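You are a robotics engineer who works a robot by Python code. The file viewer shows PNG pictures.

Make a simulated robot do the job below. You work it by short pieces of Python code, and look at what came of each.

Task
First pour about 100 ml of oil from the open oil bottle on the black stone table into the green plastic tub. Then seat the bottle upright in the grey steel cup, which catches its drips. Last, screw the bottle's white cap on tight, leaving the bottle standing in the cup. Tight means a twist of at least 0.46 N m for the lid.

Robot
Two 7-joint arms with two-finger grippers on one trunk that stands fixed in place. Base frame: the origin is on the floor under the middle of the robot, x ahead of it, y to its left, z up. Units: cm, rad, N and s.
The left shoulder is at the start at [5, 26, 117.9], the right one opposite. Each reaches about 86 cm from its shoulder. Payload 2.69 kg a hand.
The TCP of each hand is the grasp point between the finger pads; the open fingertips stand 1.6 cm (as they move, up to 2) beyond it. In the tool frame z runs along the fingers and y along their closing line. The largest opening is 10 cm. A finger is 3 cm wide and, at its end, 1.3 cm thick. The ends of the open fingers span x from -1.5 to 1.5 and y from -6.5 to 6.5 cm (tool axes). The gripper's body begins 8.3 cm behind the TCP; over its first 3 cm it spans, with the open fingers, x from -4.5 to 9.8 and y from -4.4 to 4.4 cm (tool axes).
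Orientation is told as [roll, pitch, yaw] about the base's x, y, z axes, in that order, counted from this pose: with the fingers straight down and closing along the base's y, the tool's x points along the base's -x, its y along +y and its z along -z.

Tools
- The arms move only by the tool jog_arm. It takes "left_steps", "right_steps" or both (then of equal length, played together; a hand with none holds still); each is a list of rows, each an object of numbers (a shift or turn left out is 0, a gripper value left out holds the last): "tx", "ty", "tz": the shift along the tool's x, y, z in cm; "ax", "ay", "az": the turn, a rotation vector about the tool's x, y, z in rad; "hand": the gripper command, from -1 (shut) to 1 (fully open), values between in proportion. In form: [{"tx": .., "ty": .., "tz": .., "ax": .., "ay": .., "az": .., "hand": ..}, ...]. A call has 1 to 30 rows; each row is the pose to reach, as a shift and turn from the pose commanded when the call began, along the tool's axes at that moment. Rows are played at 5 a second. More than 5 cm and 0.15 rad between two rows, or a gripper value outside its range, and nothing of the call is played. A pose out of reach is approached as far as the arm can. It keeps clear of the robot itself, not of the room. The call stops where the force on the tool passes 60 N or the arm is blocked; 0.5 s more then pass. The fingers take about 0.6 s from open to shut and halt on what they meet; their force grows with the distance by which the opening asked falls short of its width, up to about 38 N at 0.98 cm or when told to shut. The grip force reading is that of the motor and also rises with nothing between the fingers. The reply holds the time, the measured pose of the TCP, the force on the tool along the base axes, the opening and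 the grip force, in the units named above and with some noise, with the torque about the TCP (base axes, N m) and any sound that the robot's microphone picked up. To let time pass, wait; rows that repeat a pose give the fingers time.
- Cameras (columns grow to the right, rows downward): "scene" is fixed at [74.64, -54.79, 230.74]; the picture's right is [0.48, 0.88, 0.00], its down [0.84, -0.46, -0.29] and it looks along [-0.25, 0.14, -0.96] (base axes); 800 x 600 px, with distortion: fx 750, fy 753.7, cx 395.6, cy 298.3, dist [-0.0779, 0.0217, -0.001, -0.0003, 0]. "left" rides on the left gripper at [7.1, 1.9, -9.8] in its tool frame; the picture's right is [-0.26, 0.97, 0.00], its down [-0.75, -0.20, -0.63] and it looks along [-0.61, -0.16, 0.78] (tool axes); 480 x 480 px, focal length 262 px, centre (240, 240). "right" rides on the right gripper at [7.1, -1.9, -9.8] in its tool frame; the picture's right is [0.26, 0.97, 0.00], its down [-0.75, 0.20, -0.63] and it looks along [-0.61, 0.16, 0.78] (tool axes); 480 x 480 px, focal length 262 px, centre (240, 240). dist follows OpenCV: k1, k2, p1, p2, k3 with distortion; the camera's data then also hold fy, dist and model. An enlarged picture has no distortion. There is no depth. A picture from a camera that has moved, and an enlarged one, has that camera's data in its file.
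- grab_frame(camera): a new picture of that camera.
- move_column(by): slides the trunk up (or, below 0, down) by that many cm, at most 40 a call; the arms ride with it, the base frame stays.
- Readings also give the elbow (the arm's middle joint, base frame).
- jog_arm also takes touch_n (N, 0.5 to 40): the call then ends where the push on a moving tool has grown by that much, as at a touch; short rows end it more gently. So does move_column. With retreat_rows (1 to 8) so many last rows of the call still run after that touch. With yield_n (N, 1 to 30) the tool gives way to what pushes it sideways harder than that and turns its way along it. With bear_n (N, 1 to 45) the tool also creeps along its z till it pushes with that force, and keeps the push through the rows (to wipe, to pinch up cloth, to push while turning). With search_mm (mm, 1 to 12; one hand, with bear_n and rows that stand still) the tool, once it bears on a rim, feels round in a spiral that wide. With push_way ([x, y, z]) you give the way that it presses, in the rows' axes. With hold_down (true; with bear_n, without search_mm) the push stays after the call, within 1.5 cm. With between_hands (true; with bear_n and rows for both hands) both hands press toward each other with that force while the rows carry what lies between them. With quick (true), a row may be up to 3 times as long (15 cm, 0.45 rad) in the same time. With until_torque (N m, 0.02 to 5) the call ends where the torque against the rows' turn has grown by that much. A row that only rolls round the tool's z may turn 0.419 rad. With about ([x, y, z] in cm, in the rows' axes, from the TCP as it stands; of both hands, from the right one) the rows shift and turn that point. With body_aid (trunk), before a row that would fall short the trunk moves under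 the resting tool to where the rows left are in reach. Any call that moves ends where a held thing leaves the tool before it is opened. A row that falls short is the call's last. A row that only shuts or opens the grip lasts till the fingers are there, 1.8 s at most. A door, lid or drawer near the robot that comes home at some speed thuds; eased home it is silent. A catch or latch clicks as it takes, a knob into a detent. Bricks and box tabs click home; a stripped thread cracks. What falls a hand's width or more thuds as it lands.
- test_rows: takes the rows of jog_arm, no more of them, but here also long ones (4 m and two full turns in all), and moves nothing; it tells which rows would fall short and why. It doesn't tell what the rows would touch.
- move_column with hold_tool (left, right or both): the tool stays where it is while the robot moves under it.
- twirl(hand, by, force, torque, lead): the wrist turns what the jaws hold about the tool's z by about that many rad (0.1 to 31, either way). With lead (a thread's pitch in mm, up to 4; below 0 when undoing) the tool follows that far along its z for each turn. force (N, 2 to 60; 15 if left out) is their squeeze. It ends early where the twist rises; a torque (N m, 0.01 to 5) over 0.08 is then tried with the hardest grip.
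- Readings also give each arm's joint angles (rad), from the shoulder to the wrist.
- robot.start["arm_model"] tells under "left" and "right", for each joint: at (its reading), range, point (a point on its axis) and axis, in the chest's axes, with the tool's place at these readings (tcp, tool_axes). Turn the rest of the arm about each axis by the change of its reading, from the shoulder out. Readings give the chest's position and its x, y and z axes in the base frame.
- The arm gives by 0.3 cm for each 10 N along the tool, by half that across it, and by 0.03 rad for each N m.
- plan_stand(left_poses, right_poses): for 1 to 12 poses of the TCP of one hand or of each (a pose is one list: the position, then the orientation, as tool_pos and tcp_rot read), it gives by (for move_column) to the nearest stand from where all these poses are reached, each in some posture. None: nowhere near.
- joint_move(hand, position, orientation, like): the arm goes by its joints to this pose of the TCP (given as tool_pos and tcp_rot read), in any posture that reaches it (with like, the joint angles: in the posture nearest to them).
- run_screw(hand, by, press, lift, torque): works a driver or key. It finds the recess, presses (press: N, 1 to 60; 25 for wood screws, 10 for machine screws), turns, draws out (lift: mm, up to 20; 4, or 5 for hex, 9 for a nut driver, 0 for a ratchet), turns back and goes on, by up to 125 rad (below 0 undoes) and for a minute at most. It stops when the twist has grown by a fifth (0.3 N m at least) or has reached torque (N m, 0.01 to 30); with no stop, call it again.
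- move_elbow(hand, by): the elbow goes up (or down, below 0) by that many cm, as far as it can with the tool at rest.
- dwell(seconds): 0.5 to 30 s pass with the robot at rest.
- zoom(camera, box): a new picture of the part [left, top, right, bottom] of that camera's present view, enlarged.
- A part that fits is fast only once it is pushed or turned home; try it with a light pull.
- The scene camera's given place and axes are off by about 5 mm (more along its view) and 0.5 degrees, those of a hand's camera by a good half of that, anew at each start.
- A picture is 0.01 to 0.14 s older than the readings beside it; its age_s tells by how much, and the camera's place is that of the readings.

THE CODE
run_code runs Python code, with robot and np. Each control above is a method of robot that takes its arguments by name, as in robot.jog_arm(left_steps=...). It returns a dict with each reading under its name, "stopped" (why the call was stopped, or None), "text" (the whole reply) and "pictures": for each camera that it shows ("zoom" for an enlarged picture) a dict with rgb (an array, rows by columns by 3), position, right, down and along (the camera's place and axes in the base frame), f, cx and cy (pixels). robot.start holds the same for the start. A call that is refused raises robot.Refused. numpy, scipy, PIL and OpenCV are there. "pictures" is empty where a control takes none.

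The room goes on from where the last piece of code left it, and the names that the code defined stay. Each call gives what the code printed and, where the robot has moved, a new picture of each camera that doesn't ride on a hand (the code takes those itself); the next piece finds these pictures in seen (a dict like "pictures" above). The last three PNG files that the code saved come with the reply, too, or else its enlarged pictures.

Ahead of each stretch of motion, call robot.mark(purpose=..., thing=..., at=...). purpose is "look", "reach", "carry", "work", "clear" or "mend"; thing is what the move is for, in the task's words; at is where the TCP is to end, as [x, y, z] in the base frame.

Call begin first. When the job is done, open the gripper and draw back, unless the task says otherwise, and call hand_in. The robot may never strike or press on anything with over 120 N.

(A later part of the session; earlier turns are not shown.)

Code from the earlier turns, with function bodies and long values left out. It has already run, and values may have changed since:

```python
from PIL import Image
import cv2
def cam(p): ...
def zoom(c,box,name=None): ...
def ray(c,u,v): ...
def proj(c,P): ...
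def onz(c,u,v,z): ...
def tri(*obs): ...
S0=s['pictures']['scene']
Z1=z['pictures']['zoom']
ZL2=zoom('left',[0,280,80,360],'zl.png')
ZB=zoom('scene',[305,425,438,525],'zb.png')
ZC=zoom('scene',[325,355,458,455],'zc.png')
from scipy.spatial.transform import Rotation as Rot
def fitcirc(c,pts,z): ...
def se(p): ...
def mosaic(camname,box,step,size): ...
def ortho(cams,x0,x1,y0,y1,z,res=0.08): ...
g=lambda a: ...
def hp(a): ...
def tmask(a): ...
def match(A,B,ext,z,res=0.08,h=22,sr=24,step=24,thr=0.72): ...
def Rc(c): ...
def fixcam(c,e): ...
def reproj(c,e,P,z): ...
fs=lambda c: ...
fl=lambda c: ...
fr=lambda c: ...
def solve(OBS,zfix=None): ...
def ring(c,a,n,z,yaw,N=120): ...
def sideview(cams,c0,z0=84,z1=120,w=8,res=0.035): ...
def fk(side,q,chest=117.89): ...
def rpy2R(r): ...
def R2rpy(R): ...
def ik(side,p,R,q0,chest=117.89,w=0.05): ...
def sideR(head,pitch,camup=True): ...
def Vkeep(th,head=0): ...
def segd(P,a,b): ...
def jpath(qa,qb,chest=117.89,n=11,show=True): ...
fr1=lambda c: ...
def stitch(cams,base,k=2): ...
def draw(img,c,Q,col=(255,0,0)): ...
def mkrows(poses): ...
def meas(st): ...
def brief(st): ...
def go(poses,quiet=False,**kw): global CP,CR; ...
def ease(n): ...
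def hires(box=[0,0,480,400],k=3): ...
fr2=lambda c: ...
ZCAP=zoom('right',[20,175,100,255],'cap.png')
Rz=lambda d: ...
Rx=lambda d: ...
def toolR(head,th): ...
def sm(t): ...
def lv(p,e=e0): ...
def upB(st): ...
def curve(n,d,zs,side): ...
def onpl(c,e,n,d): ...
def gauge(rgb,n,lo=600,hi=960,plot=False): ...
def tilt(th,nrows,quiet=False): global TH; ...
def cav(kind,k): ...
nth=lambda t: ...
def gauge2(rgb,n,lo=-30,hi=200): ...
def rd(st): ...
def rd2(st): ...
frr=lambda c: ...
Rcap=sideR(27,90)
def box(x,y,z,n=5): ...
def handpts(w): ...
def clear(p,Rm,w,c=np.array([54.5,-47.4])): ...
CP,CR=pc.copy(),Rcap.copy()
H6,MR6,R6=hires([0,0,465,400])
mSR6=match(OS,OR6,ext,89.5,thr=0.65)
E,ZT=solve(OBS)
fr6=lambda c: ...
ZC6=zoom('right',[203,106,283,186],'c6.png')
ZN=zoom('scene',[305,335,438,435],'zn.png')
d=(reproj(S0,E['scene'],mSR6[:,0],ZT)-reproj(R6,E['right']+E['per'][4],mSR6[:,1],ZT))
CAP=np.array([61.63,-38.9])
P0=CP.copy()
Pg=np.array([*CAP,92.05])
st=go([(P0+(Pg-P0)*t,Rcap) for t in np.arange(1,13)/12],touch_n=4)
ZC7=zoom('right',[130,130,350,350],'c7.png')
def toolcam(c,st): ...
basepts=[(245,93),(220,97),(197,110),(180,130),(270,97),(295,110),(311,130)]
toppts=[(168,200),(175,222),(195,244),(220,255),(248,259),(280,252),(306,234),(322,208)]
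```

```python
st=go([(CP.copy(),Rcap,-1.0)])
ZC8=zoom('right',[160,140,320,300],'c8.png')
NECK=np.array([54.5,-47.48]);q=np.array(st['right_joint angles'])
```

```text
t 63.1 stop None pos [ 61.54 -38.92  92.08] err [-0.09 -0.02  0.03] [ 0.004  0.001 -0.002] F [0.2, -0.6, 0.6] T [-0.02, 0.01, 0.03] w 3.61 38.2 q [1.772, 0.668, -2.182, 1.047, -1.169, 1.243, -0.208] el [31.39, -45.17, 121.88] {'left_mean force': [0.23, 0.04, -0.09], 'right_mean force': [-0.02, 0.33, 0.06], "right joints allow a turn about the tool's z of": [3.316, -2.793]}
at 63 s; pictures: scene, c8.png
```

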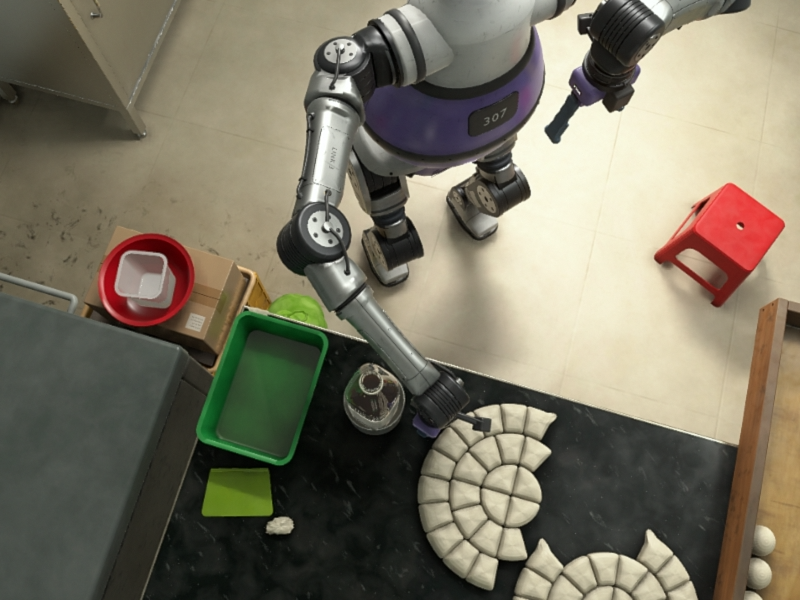

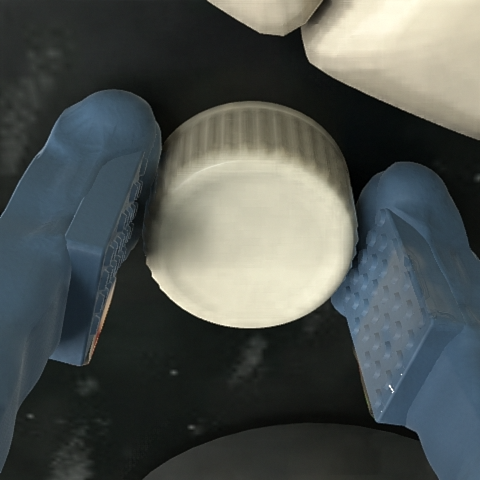

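```python
P0=CP.copy();Pn=np.array([*NECK,120.9]);path=[];Nn=24;cl=[]
us=np.arange(1,Nn+1)/Nn;w=np.clip(np.minimum((us-.14)/.1,(1.03-us)/.12),0,1);hdg=27+128*np.cumsum(w)/w.sum();print(np.radians(np.diff(hdg)).max())
for u,h in zip(us,hdg):
    a=sm((u-.56)/.44);xy=P0[:2]+(Pn[:2]-P0[:2])*a+1.6*np.sin(np.pi*min(1,max(0,u-.06)/.6))*np.array([.3,.95])
    zz=P0[2]+(122-P0[2])*sm(u/.74)+(Pn[2]-122)*sm((u-.8)/.2)
    path.append((np.array([*xy,zz]),sideR(h,90)));cl.append(clear(*path[-1],3.6))
print(np.round(cl,1));tr=robot.test_rows(right_steps=mkrows(path))['text'];print(tr)
if tr.startswith('every row'):
    robot.mark(purpose='carry',thing='white cap',at=[*NECK.tolist(),118.5])
    st=go(path)
    ZC9=zoom('right',[140,80,360,300],'c9.png');ZL9=zoom('left',[0,280,80,360],'zl.png')
```

```text
0.11920078839765662
[1.1 1.2 1.5 1.9 2.4 3.1 4.  5.2 6.  6.  5.9 6.1 6.5 6.2 5.4 4.3 3.4 2.7 2.5 2.4 2.2 1.8 1.5 1.4]
every row is in reach
t 68.3 stop None pos [ 54.43 -47.64 120.79] err [-0.07 -0.16 -0.11] [0.005 0.002 0.001] F [0.1, -0.9, 0.4] T [0.04, -0.02, 0.0] w 3.61 38.0 q [2.204, 0.845, -1.951, 1.0, -1.278, 1.883, -2.585] el [24.35, -49.5, 131.07] {"right joints allow a turn about the tool's z of": [5.585, -0.349]}
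at 68 s; pictures: scene, c9.png, zl.png
```

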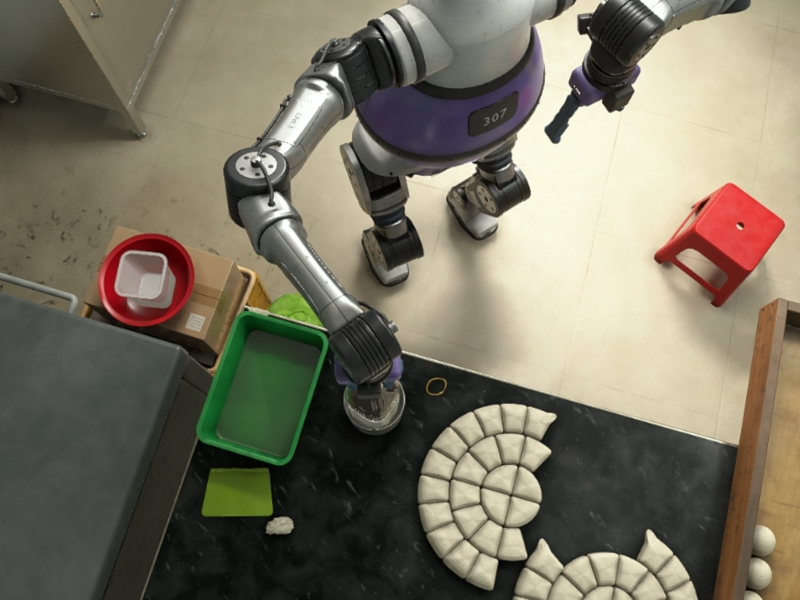

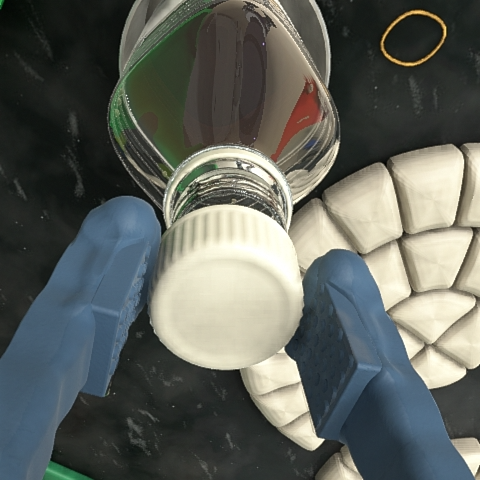

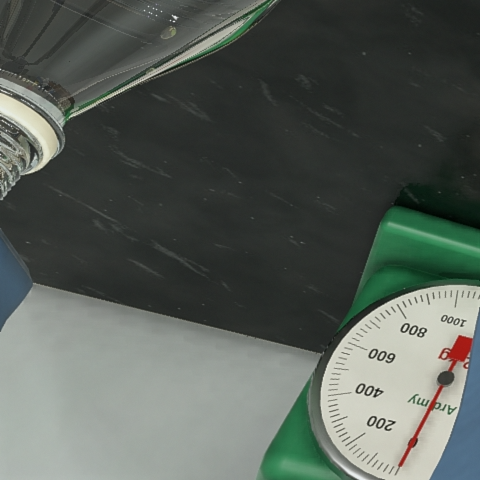

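```python
ZA=zoom('right',[203,135,283,215],'a.png');ZA2=zoom('right',[160,140,320,300],'a2.png')
im=ZA['rgb'].copy();c=frr(ZA)
for zz,rr,col in[(115.1,1.93,(255,0,0)),(115.6,1.8,(0,255,0)),(117.35,1.5,(0,128,255))]: draw(im,c,ring(NECK,rr,2,zz,0),col)
im2=ZL2['rgb'].copy();im3=ZL9['rgb'].copy()
for zz,rr,col in[(115.1,1.93,(255,0,0)),(115.6,1.8,(0,255,0)),(117.35,1.5,(0,128,255))]:
    draw(im2,fl(ZL2),ring([65.99,-53.77],rr,2,zz-.3,0),col);draw(im3,fl(ZL9),ring(NECK,rr,2,zz,0),col)
Image.fromarray(np.hstack([im,cv2.resize(im2[270:470,10:210],(480,480)),cv2.resize(im3[40:240,0:100],(240,480))])).save('o.png')
```

```text
at 68 s; pictures: a.png, a2.png, o.png
```

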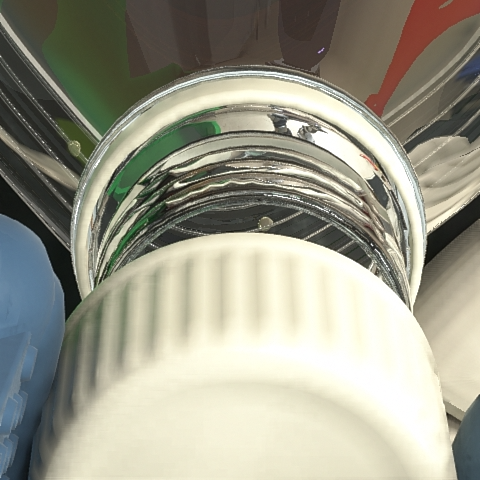

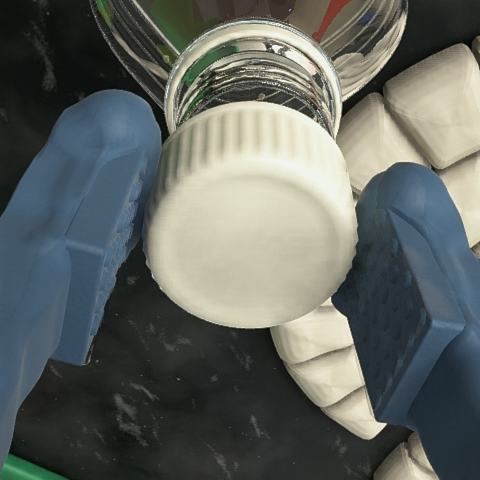

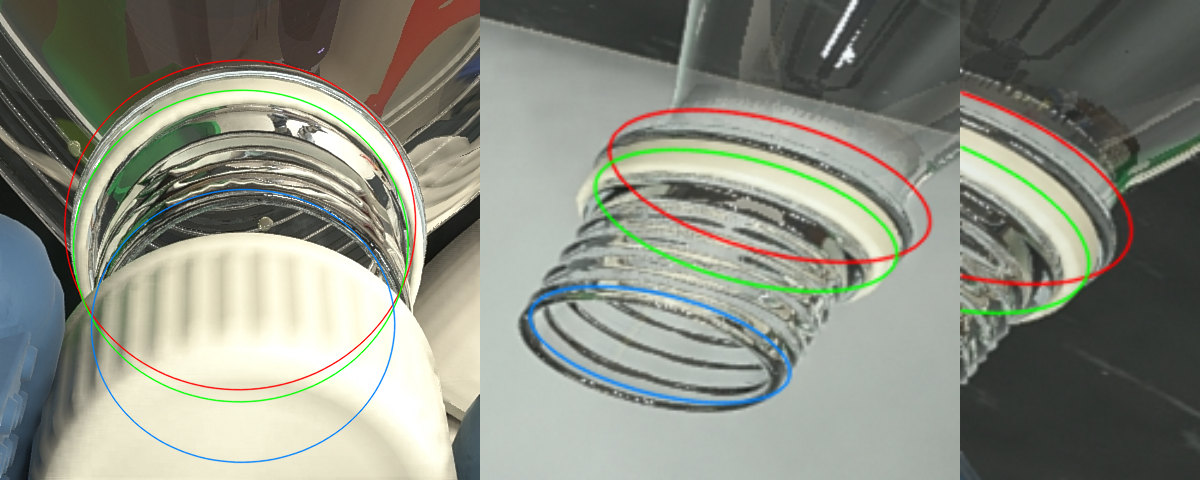

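```python
fl_=[(250,66),(200,71),(150,94),(110,130),(84,172),(71,225),(300,74),(345,94),(385,128),(412,170),(427,222),(424,275)]
mo_=[(250,192),(205,198),(165,215),(130,243),(295,199),(335,216),(370,245)]
cb_=[(262,232),(210,237),(160,252),(110,279),(70,319),(315,240),(360,264),(400,299),(425,340)]
p9,R9=meas(st)
for zz in(115.1,115.3,115.5): print('flange',zz,fitcirc(c,fl_,zz))
for zz in(117.3,117.5): print('mouth',zz,fitcirc(c,mo_,zz))
for dz in(2.0,2.15,2.3): print('cap',dz,fitcirc(c,cb_,p9[2]-dz))
print(p9,c['position']-R9@toolcam(frr(ZC7),dict(right_tool_pos=[61.54,-38.92,92.08],right_tcp_rot=R2rpy(Rot.from_rotvec([.004,.001,-.002]).as_matrix()@Rcap)))['position'])
```

```text
flange 115.1 (array([ 54.63, -47.41,   1.98]), np.float64(0.03))
flange 115.3 (array([ 54.54, -47.4 ,   1.95]), np.float64(0.03))
flange 115.5 (array([ 54.44, -47.39,   1.93]), np.float64(0.03))
mouth 117.3 (array([ 54.59, -47.45,   1.53]), np.float64(0.0))
mouth 117.5 (array([ 54.48, -47.43,   1.51]), np.float64(0.0))
cap 2.0 (array([ 54.57, -47.51,   1.81]), np.float64(0.03))
cap 2.15 (array([ 54.66, -47.53,   1.83]), np.float64(0.03))
cap 2.3 (array([ 54.75, -47.54,   1.85]), np.float64(0.03))
[ 54.43 -47.64 120.79] [ 54.50809909 -47.74595677 121.11207694]
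at 68 s; pictures: none, as the robot has not moved
```

```python
print(ZA['position']-CR@[7.1,-1.9,-9.8])
XY=CP[:2]+[0.03,0.07];Rn=CR.copy()
st=go([(np.array([*XY,zz]),Rn) for zz in np.arange(120.5,117.6,-0.25)],touch_n=4)
CP=np.array([*XY,CP[2]]);CR=Rn.copy()
ZA=zoom('right',[160,140,320,300],'a.png');ZL9=zoom('left',[0,270,80,350],'zl.png');print(ZA['position']-CR@[7.1,-1.9,-9.8])
```

```text
[ 54.49775999 -47.67860486 121.01      ]
t 70.2 stop stopped in row 7 (right hand): the force on the tool changed by as much as was asked; the commanded pose now lies on the row's line, as far along as the tool got pos [ 54.56 -47.47 119.69] err [0. 0. 0.] [0. 0. 0.] F [-1.0, 0.2, 0.8] T [-0.02, 0.03, -0.03] w 3.61 37.5 q [2.187, 0.86, -1.95, 1.031, -1.281, 1.862, -2.567] el [24.18, -49.76, 130.56] {"right joints allow a turn about the tool's z of": [5.585, -0.349], 'stopped in row 7 (right hand)': "the force on the tool changed by as much as was asked; the commanded pose now lies on the row's line, as far along as the tool got"}
[ 54.62775999 -47.50860486 119.74      ]
at 70 s; pictures: scene, a.png, zl.png
```

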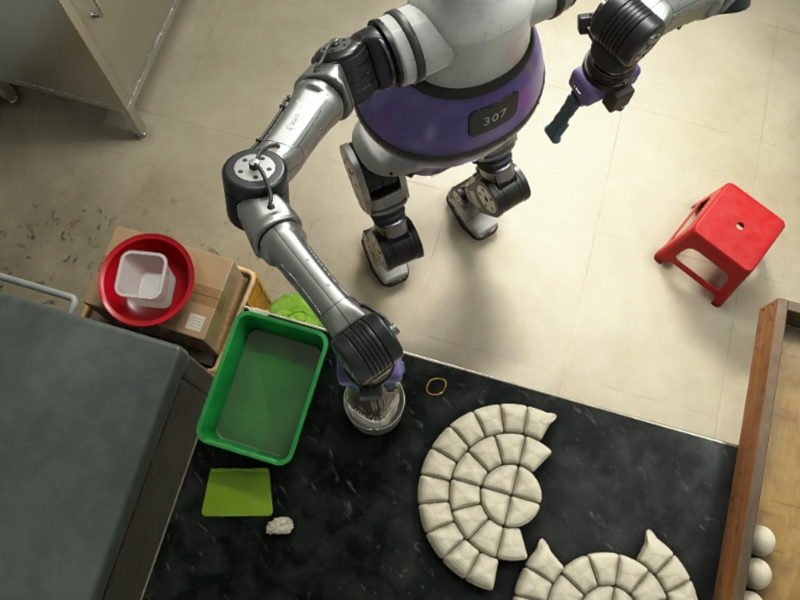

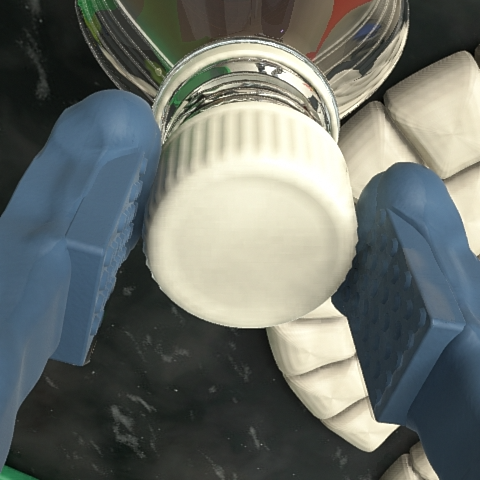

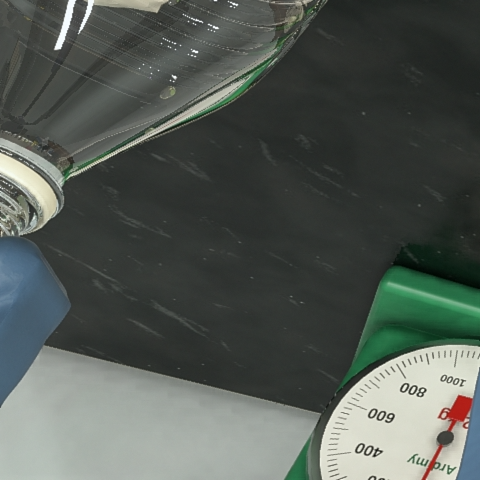

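```python
ZA=zoom('right',[203,135,283,215],'a.png');c=frr(ZA)
im=ZA['rgb'].copy()
for zz,rr,col in[(115.35,1.945,(255,0,0)),(117.47,1.52,(0,128,255))]: draw(im,c,ring([54.51,-47.41],rr,2,zz,0),col)
Image.fromarray(im).save('o.png')
print('cap',fitcirc(c,cb_,c['position'][2]-12.34),c['position'][2]-12.34)
```

```text
cap (array([ 54.59, -47.38,   1.78]), np.float64(0.03)) 117.71077018078219
at 70 s; pictures: a.png, o.png
```

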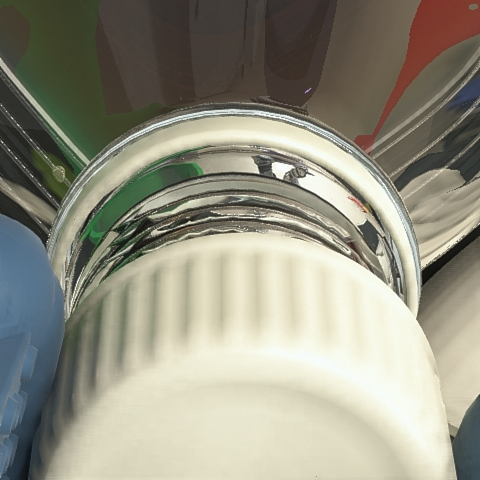

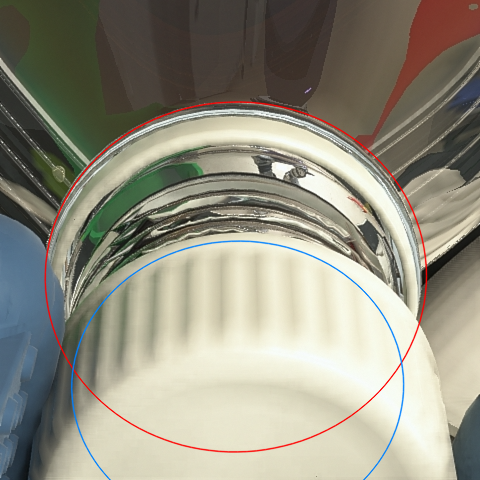

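```python
XY=XY+[-0.2,-0.02]
st=go([(np.array([*XY,119.8]),Rn),(np.array([*XY,119.7]),Rn)]+[(np.array([*XY,zz]),Rn) for zz in np.arange(119.5,117.6,-0.2)],touch_n=4)
CP=np.array([*XY,CP[2]]);CR=Rn.copy()
ZA=zoom('right',[180,125,300,245],'a.png');ZL9=zoom('left',[0,270,80,350],'zl.png');print(ZA['position']-CR@[7.1,-1.9,-9.8])
```

```text
t 72.8 stop stopped in row 11 (right hand): the force on the tool changed by as much as was asked; the commanded pose now lies on the row's line, as far along as the tool got pos [ 54.33 -47.37 118.51] err [0. 0. 0.] [0. 0. 0.] F [-0.4, -0.2, 0.4] T [0.0, -0.02, 0.0] w 3.61 37.8 q [2.176, 0.887, -1.946, 1.077, -1.29, 1.841, -2.546] el [23.74, -50.38, 129.85] {"right joints allow a turn about the tool's z of": [5.585, -0.349], 'stopped in row 11 (right hand)': "the force on the tool changed by as much as was asked; the commanded pose now lies on the row's line, as far along as the tool got"}
[ 54.35775999 -47.46860486 118.55      ]
at 73 s; pictures: scene, a.png, zl.png
```

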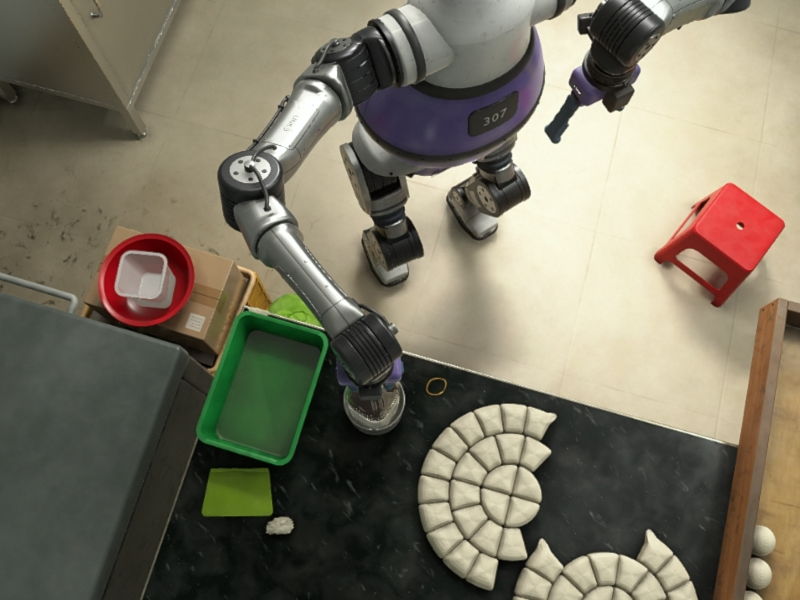

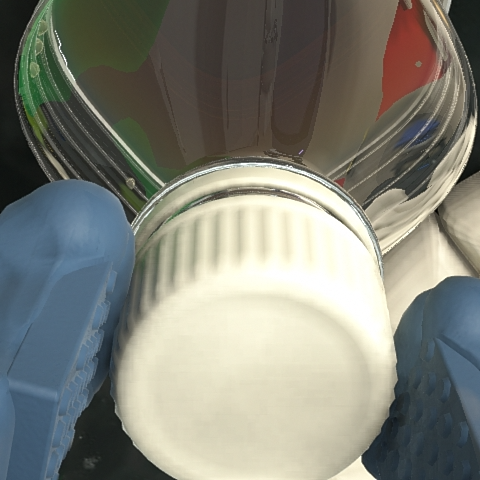

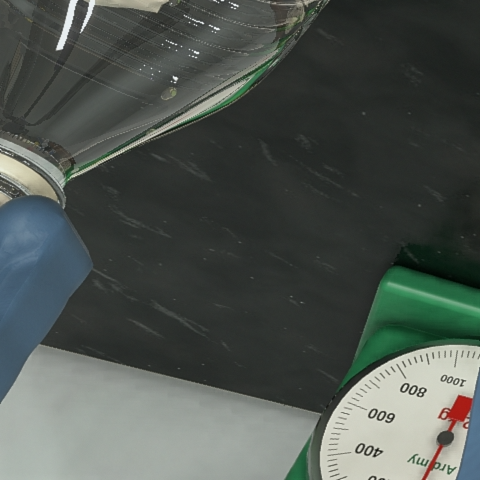

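```python
robot.mark(purpose='work',thing='white cap',at=[*XY.tolist(),118.1])
ZS10=zoom('scene',[305,345,438,445]);ZL10=zoom('left',[0,190,140,330])
hd0=np.degrees(np.arctan2(*meas(st)[1][1::-1,0]));q70=st['right_joint angles'][6]
st=robot.jog_arm(right_steps=[dict(az=round(float(a),3)) for a in np.arange(1,23)*0.245],bear_n=15,until_torque=0.16)
print(st['text']);print('turned',st['right_joint angles'][6]-q70)
ZA=zoom('right',[140,80,360,300],'a.png');ZS11=zoom('scene',[305,345,438,445],'zs.png');ZL11=zoom('left',[0,190,140,330])
Image.fromarray(np.hstack([ZL10['rgb'],ZL11['rgb']])).save('zl.png')
```

```text
clock: 77.6
left_tool_pos: [37.71, -1.81, 133.12]
left_tcp_rot: [-0.001, 0.001, 0.002]
left_ft_force: [0.2, -0.2, -0.1]
left_torque: [0.03, -0.04, -0.03]
left_gripper_width: 9.99
left_grasp_force: 0.1
left_joint angles: [2.265, 0.059, -1.36, 1.208, -0.953, 1.995, -1.777]
left_elbow: [29.98, 26.18, 139.4]
right_tool_pos: [54.18, -47.22, 118.26]
right_tcp_rot: [0.001, -0.006, 1.115]
right_ft_force: [0.4, -0.3, 0.9]
right_torque: [0.02, 0.06, -0.04]
right_gripper_width: 3.61
right_grasp_force: 37.4
right_joint angles: [2.232, 0.878, -2.056, 1.093, -1.227, 1.796, 2.178]
right_elbow: [23.27, -50.59, 130.81]
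right joints allow a turn about the tool's z of: [0.873, -5.236]
trunk travel left (down, up): [-23.6, 8.6]
chest position: [-0.06, 0.15, 117.84]
chest axes: [[1.0, 0.0, 0.0003], [0.0, 1.0, -0.0001], [-0.0003, 0.0001, 1.0]]
stopped in row 20 (right hand): the torque grew by the amount asked; the commanded pose is now the measured one
turned 4.724
at 78 s; pictures: scene, a.png, zs.png, zl.png
```

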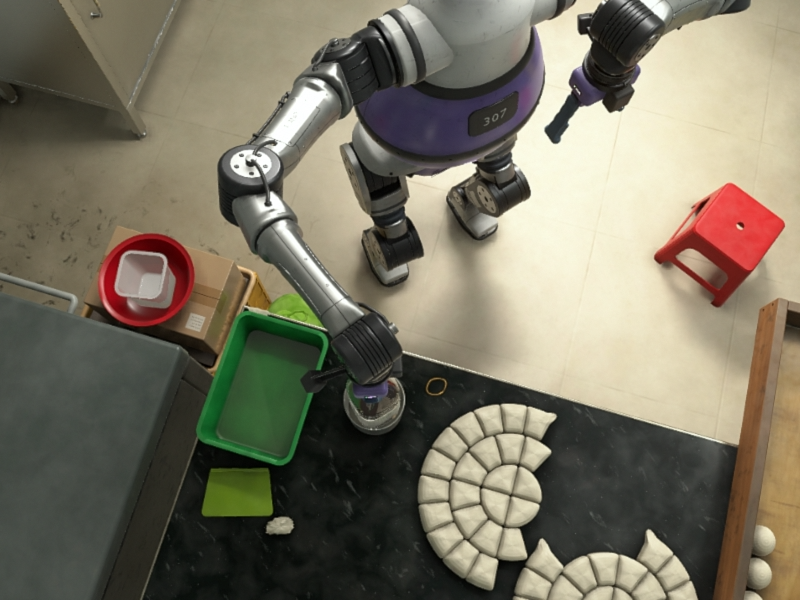

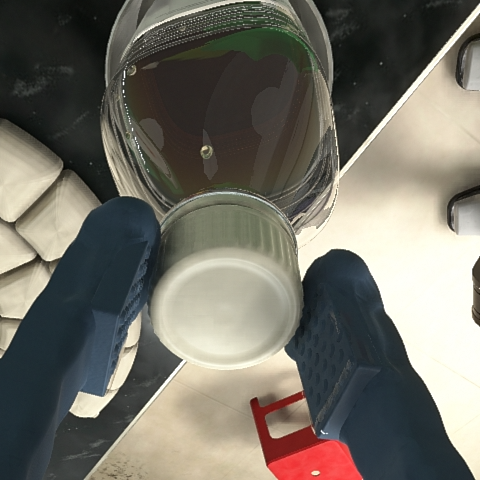

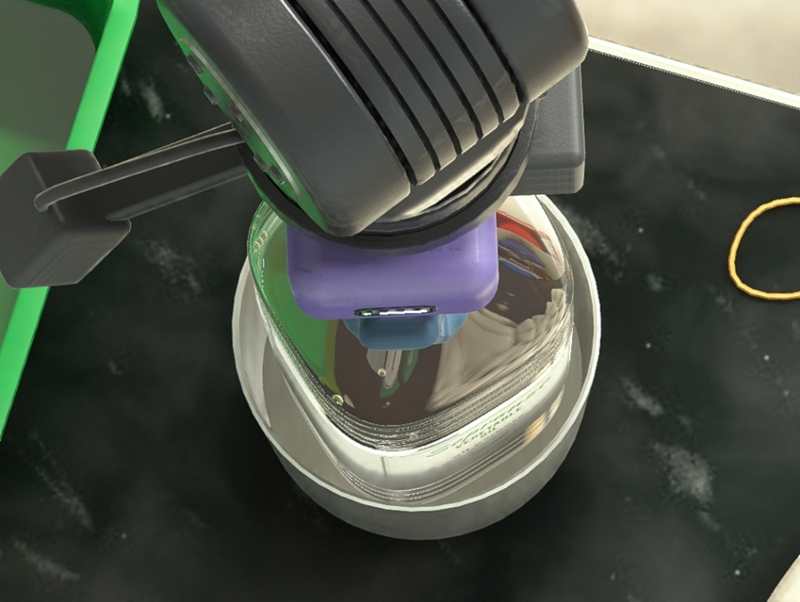

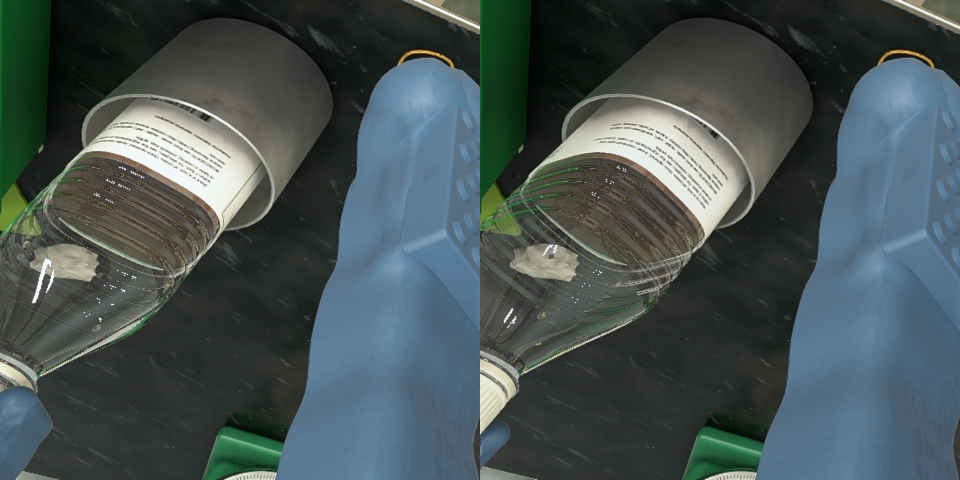

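```python
q71=st['right_joint angles'][6]
st=robot.jog_arm(right_steps=[dict(az=0.0)]*5+[dict(az=round(float(a),3)) for a in np.arange(1,16)*0.04],bear_n=44,until_torque=0.56,hold_down=True)
print(st['text'][st['text'].find('right_tool_pos'):]);print('turned',st['right_joint angles'][6]-q71)
ZA=zoom('right',[140,80,360,300],'a.png');ZS12=zoom('scene',[305,345,438,445],'zs.png');ZL12=zoom('left',[0,190,140,330])
Image.fromarray(np.hstack([ZL11['rgb'],ZL12['rgb']])).save('zl.png')
```

```text
right_tool_pos: [54.28, -47.05, 115.85]
right_tcp_rot: [-0.011, -0.013, 0.665]
right_ft_force: [-1.7, -0.3, 4.6]
right_torque: [-0.06, -0.02, 0.03]
right_gripper_width: 3.21
right_grasp_force: 38.1
right_joint angles: [2.208, 0.911, -2.066, 1.157, -1.239, 1.731, 2.656]
right_elbow: [23.05, -51.07, 130.17]
right joints allow a turn about the tool's z of: [0.349, -5.585]
trunk travel left (down, up): [-23.6, 8.6]
chest position: [-0.16, 0.13, 117.83]
chest axes: [[1.0, 0.0, 0.0016], [0.0, 1.0, -0.0012], [-0.0016, 0.0012, 1.0]]
stopped in row 19 (right hand): the torque grew by the amount asked; the commanded pose is now the measured one
turned 0.4780000000000002
at 83 s; pictures: scene, a.png, zs.png, zl.png
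```

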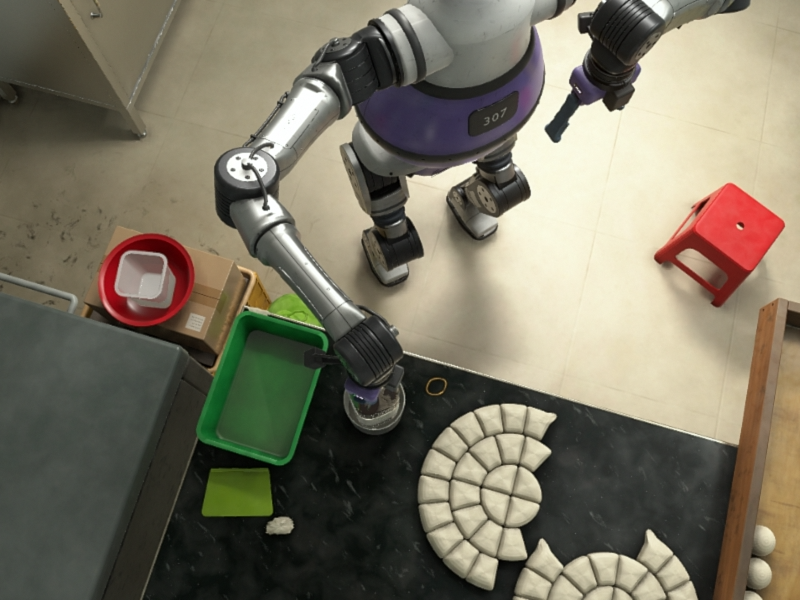

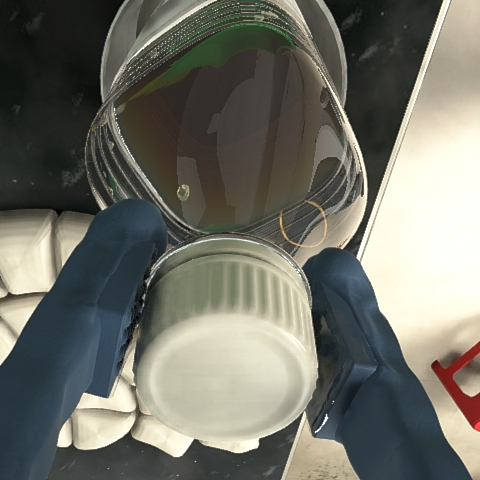

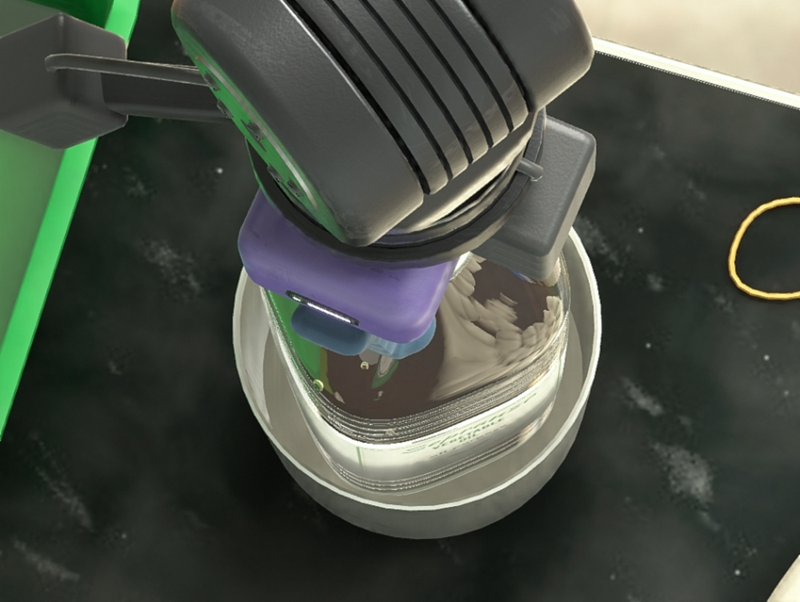

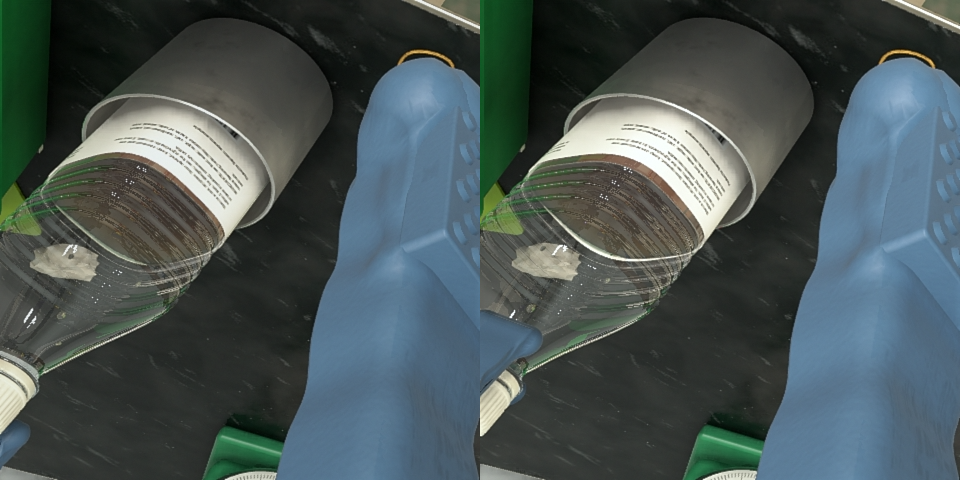

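```python
CP,CR=meas(st);hd=np.degrees(np.arctan2(CR[1,0],CR[0,0]));print(hd)
robot.mark(purpose='mend',thing='white cap',at=[54.3,-47.25,118.25])
P0=CP.copy();Pt=np.array([54.3,-47.2,118.25]);HD=hd+77
path=[(P0,CR.copy(),0.05)]+[(P0+(Pt-P0)*sm(t*1.3),sideR(hd+77*t,90)) for t in np.arange(1,11)/10]
st=go(path)
ZA=zoom('right',[160,140,320,300],'a.png');ZS13=zoom('scene',[305,345,438,445],'zs.png');ZL13=zoom('left',[0,265,80,345],'zl.png')
print(ZA['position']-CR@[7.1,-1.9,-9.8])
```

```text
-141.89830662380027
t 86.6 stop None pos [ 54.47 -47.4  117.91] err [ 0.17 -0.2  -0.34] [ 0.004 -0.001  0.001] F [-1.0, 1.1, 0.5] T [0.0, 0.0, -0.01] w 5.29 0.1 q [2.175, 0.887, -1.965, 1.084, -1.279, 1.82, 1.292] el [23.73, -50.38, 129.82] {"right joints allow a turn about the tool's z of": [1.745, -4.189]}
[ 54.55743718 -47.3965803  117.77      ]
at 87 s; pictures: scene, a.png, zs.png, zl.png
```

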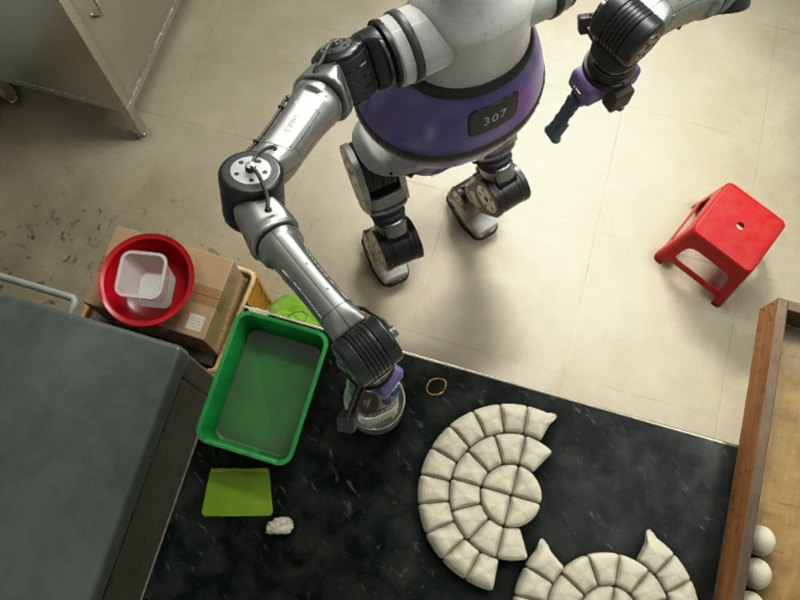

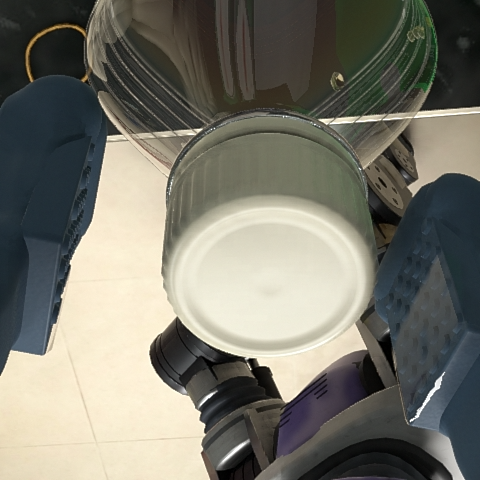

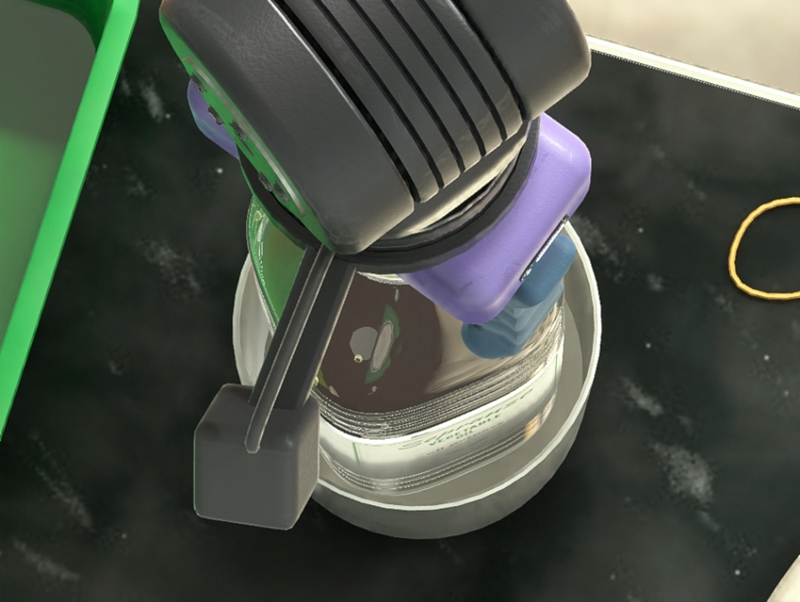

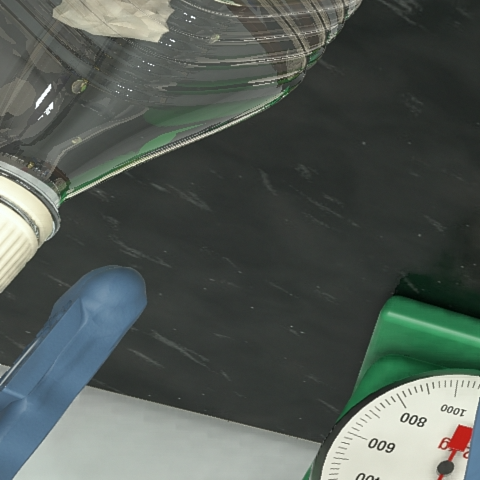

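```python
Rt=np.stack([[0.2588,0.9659,0],[-0.7507,0.2011,-0.6293],[-0.6079,0.1629,0.7771]],1)
def intool(c): return fixcam(dict(c,position=np.array([7.1,-1.9,-9.8]),right=Rt[:,0],down=Rt[:,1],along=Rt[:,2]),E['right'])
ct=intool(ZA)
old_top=[(143,235),(150,268),(175,300),(210,321),(252,328),(295,318),(330,293),(352,260)];old_bot=[(250,101),(215,107),(185,122),(165,145),(285,106),(315,124),(338,150)]
new_top=[(161,265),(168,297),(190,326),(228,349),(268,357),(310,349),(348,324),(370,292)];new_bot=[(265,132),(230,137),(200,152),(178,178),(300,138),(330,154),(355,182)]
print('old',fitcirc(ct,old_bot,2.15),fitcirc(ct,old_top,0.45))
for dz in(0.2,0.3,0.4,0.5): print(dz,fitcirc(ct,new_bot,2.15-dz),fitcirc(ct,new_top,0.45-dz))
```

```text
old (array([0.01, 0.07, 1.77]), np.float64(0.02)) (array([-0.05,  0.07,  1.75]), np.float64(0.03))
0.2 (array([-0.41,  0.46,  1.8 ]), np.float64(0.02)) (array([-0.44,  0.52,  1.78]), np.float64(0.04))
0.3 (array([-0.35,  0.44,  1.79]), np.float64(0.02)) (array([-0.37,  0.49,  1.77]), np.float64(0.04))
0.4 (array([-0.29,  0.42,  1.78]), np.float64(0.02)) (array([-0.29,  0.47,  1.75]), np.float64(0.04))
0.5 (array([-0.23,  0.4 ,  1.76]), np.float64(0.01)) (array([-0.22,  0.45,  1.73]), np.float64(0.04))
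at 87 s; pictures: none, as the robot has not moved
```

```python
def info(st):
    z_=zoom('right',[160,140,320,300]);seq.append(z_['rgb'])
    print(st['clock'],st['stopped'],'pos',st['right_tool_pos'],'yaw',st['right_tcp_rot'],'F',st['right_ft_force'],'T',st['right_torque'],'w',st['right_gripper_width'],st['right_grasp_force'],'q7',st['right_joint angles'][6],[k for k in st if 'sound' in k or 'hear' in k])
seq=[]
m=dict(tx=-0.28,ty=0.37,tz=-0.4)
st=robot.jog_arm(right_steps=[m,m,dict(m,hand=-1.0)]);info(st)
robot.mark(purpose='work',thing='white cap',at=st['right_tool_pos'])
st=robot.jog_arm(right_steps=[dict(tz=t) for t in(0.3,0.55,0.75,0.9)]);info(st)
Image.fromarray(np.hstack(seq[-2:])).save('a.png')
```

```text
88.0 None pos [54.09, -47.3, 118.25] yaw [-0.003, -0.001, 2.007] F [0.5, -0.4, 0.1] T [-0.01, -0.01, 0.03] w 3.65 37.9 q7 1.306 []
88.9 None pos [53.96, -47.29, 118.27] yaw [-0.005, 0.002, 2.007] F [0.2, -2.7, 16.7] T [-0.12, 0.21, 0.04] w 3.65 37.3 q7 1.306 []
at 89 s; pictures: scene, a.png
```

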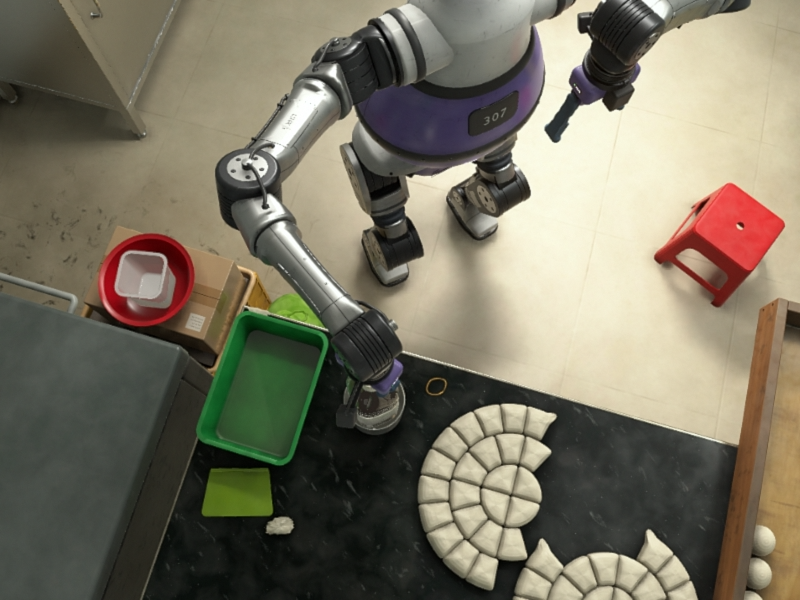

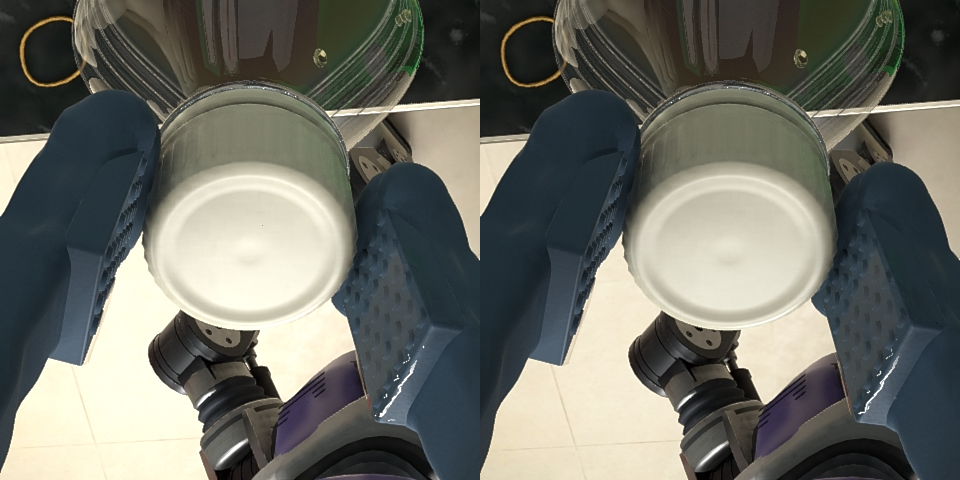

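```python
def step(dw=(0,0,0),az=0,n=2,**kw):
    global st
    t=meas(st)[1].T@np.array(dw,float)
    st=robot.jog_arm(right_steps=[dict(tx=float(t[0]*k),ty=float(t[1]*k),tz=float(t[2]*k),az=float(az*k)) for k in np.arange(1,n+1)/n],**kw);info(st)
step((0,-0.1,-0.65),0,3)
if st['right_tool_pos'][2]>118.0:
    step(az=0.1,n=3)
Image.fromarray(np.hstack(seq[-2:])).save('a.png');ZS14=zoom('scene',[305,345,438,445],'zs.png')
```

```text
89.7 None pos [53.96, -47.26, 118.24] yaw [-0.014, 0.005, 2.009] F [1.8, -1.5, 28.5] T [-0.06, 0.19, 0.02] w 3.65 37.4 q7 1.306 []
90.7 None pos [53.94, -47.06, 118.28] yaw [-0.017, 0.006, 1.923] F [1.9, -1.8, 28.7] T [0.03, 0.04, 0.35] w 3.65 37.8 q7 1.396 []
at 91 s; pictures: scene, a.png, zs.png
```

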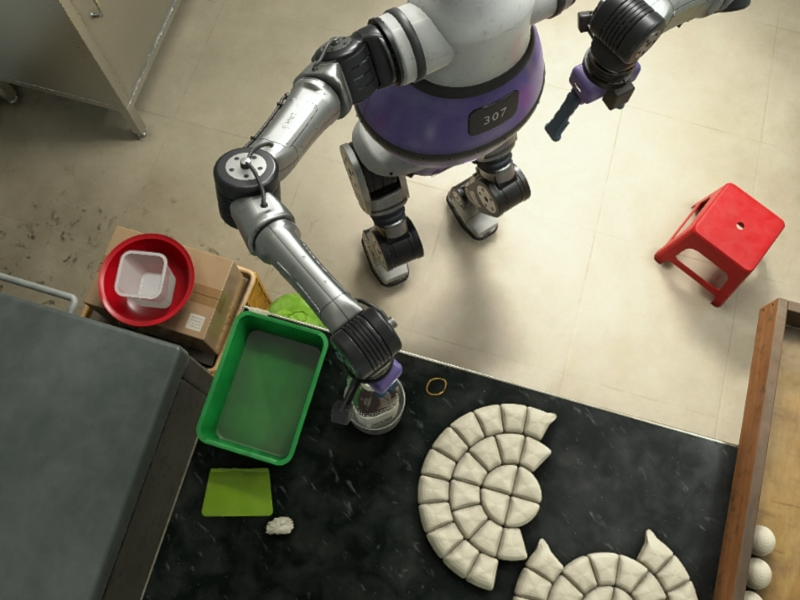

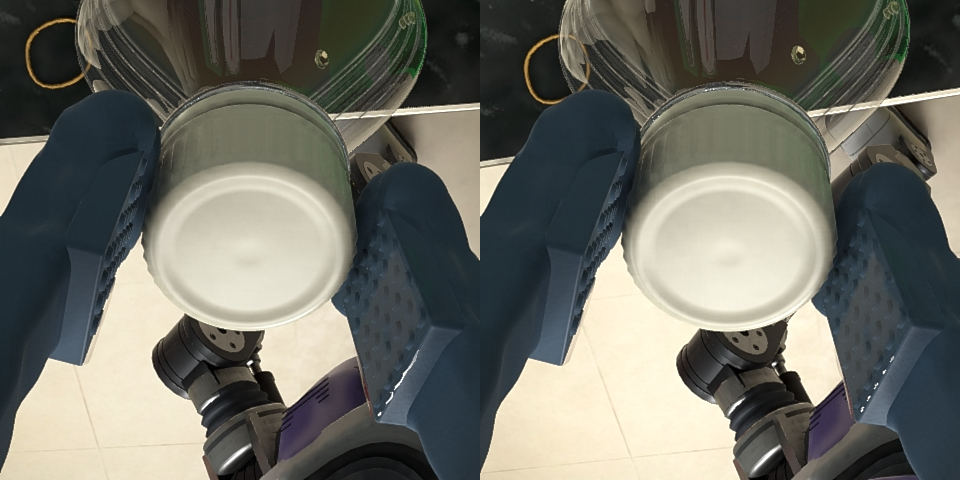

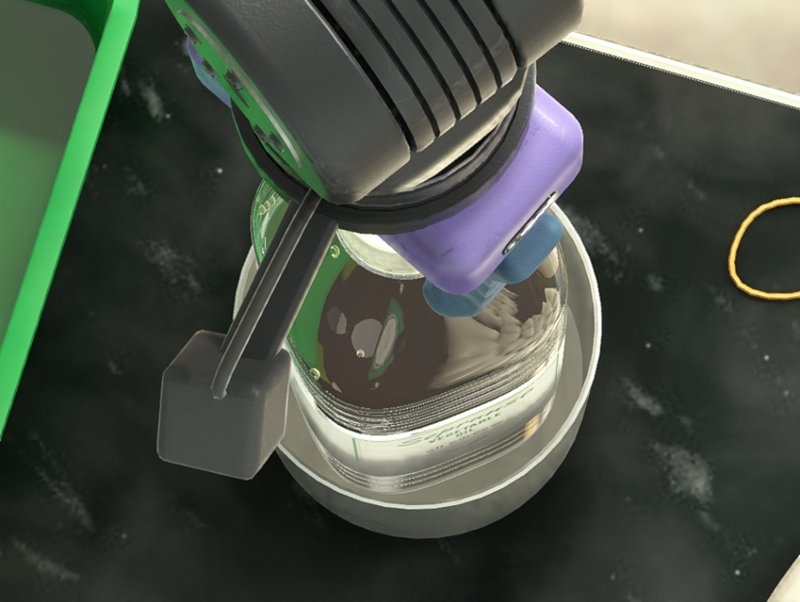

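```python
step((0.1,-0.1,-0.1),az=0.1,n=3)
Image.fromarray(np.hstack(seq[-2:])).save('a.png');ZS15=zoom('scene',[305,345,438,445])
Image.fromarray(np.hstack([ZS14['rgb'][150:560,200:620],ZS15['rgb'][150:560,200:620]])).save('zs.png')
```

```text
91.5 None pos [54.01, -47.32, 118.13] yaw [-0.018, 0.008, 1.825] F [1.2, -1.7, 28.9] T [-0.02, -0.01, 0.4] w 3.65 37.8 q7 1.491 []
at 91 s; pictures: scene, a.png, zs.png
```

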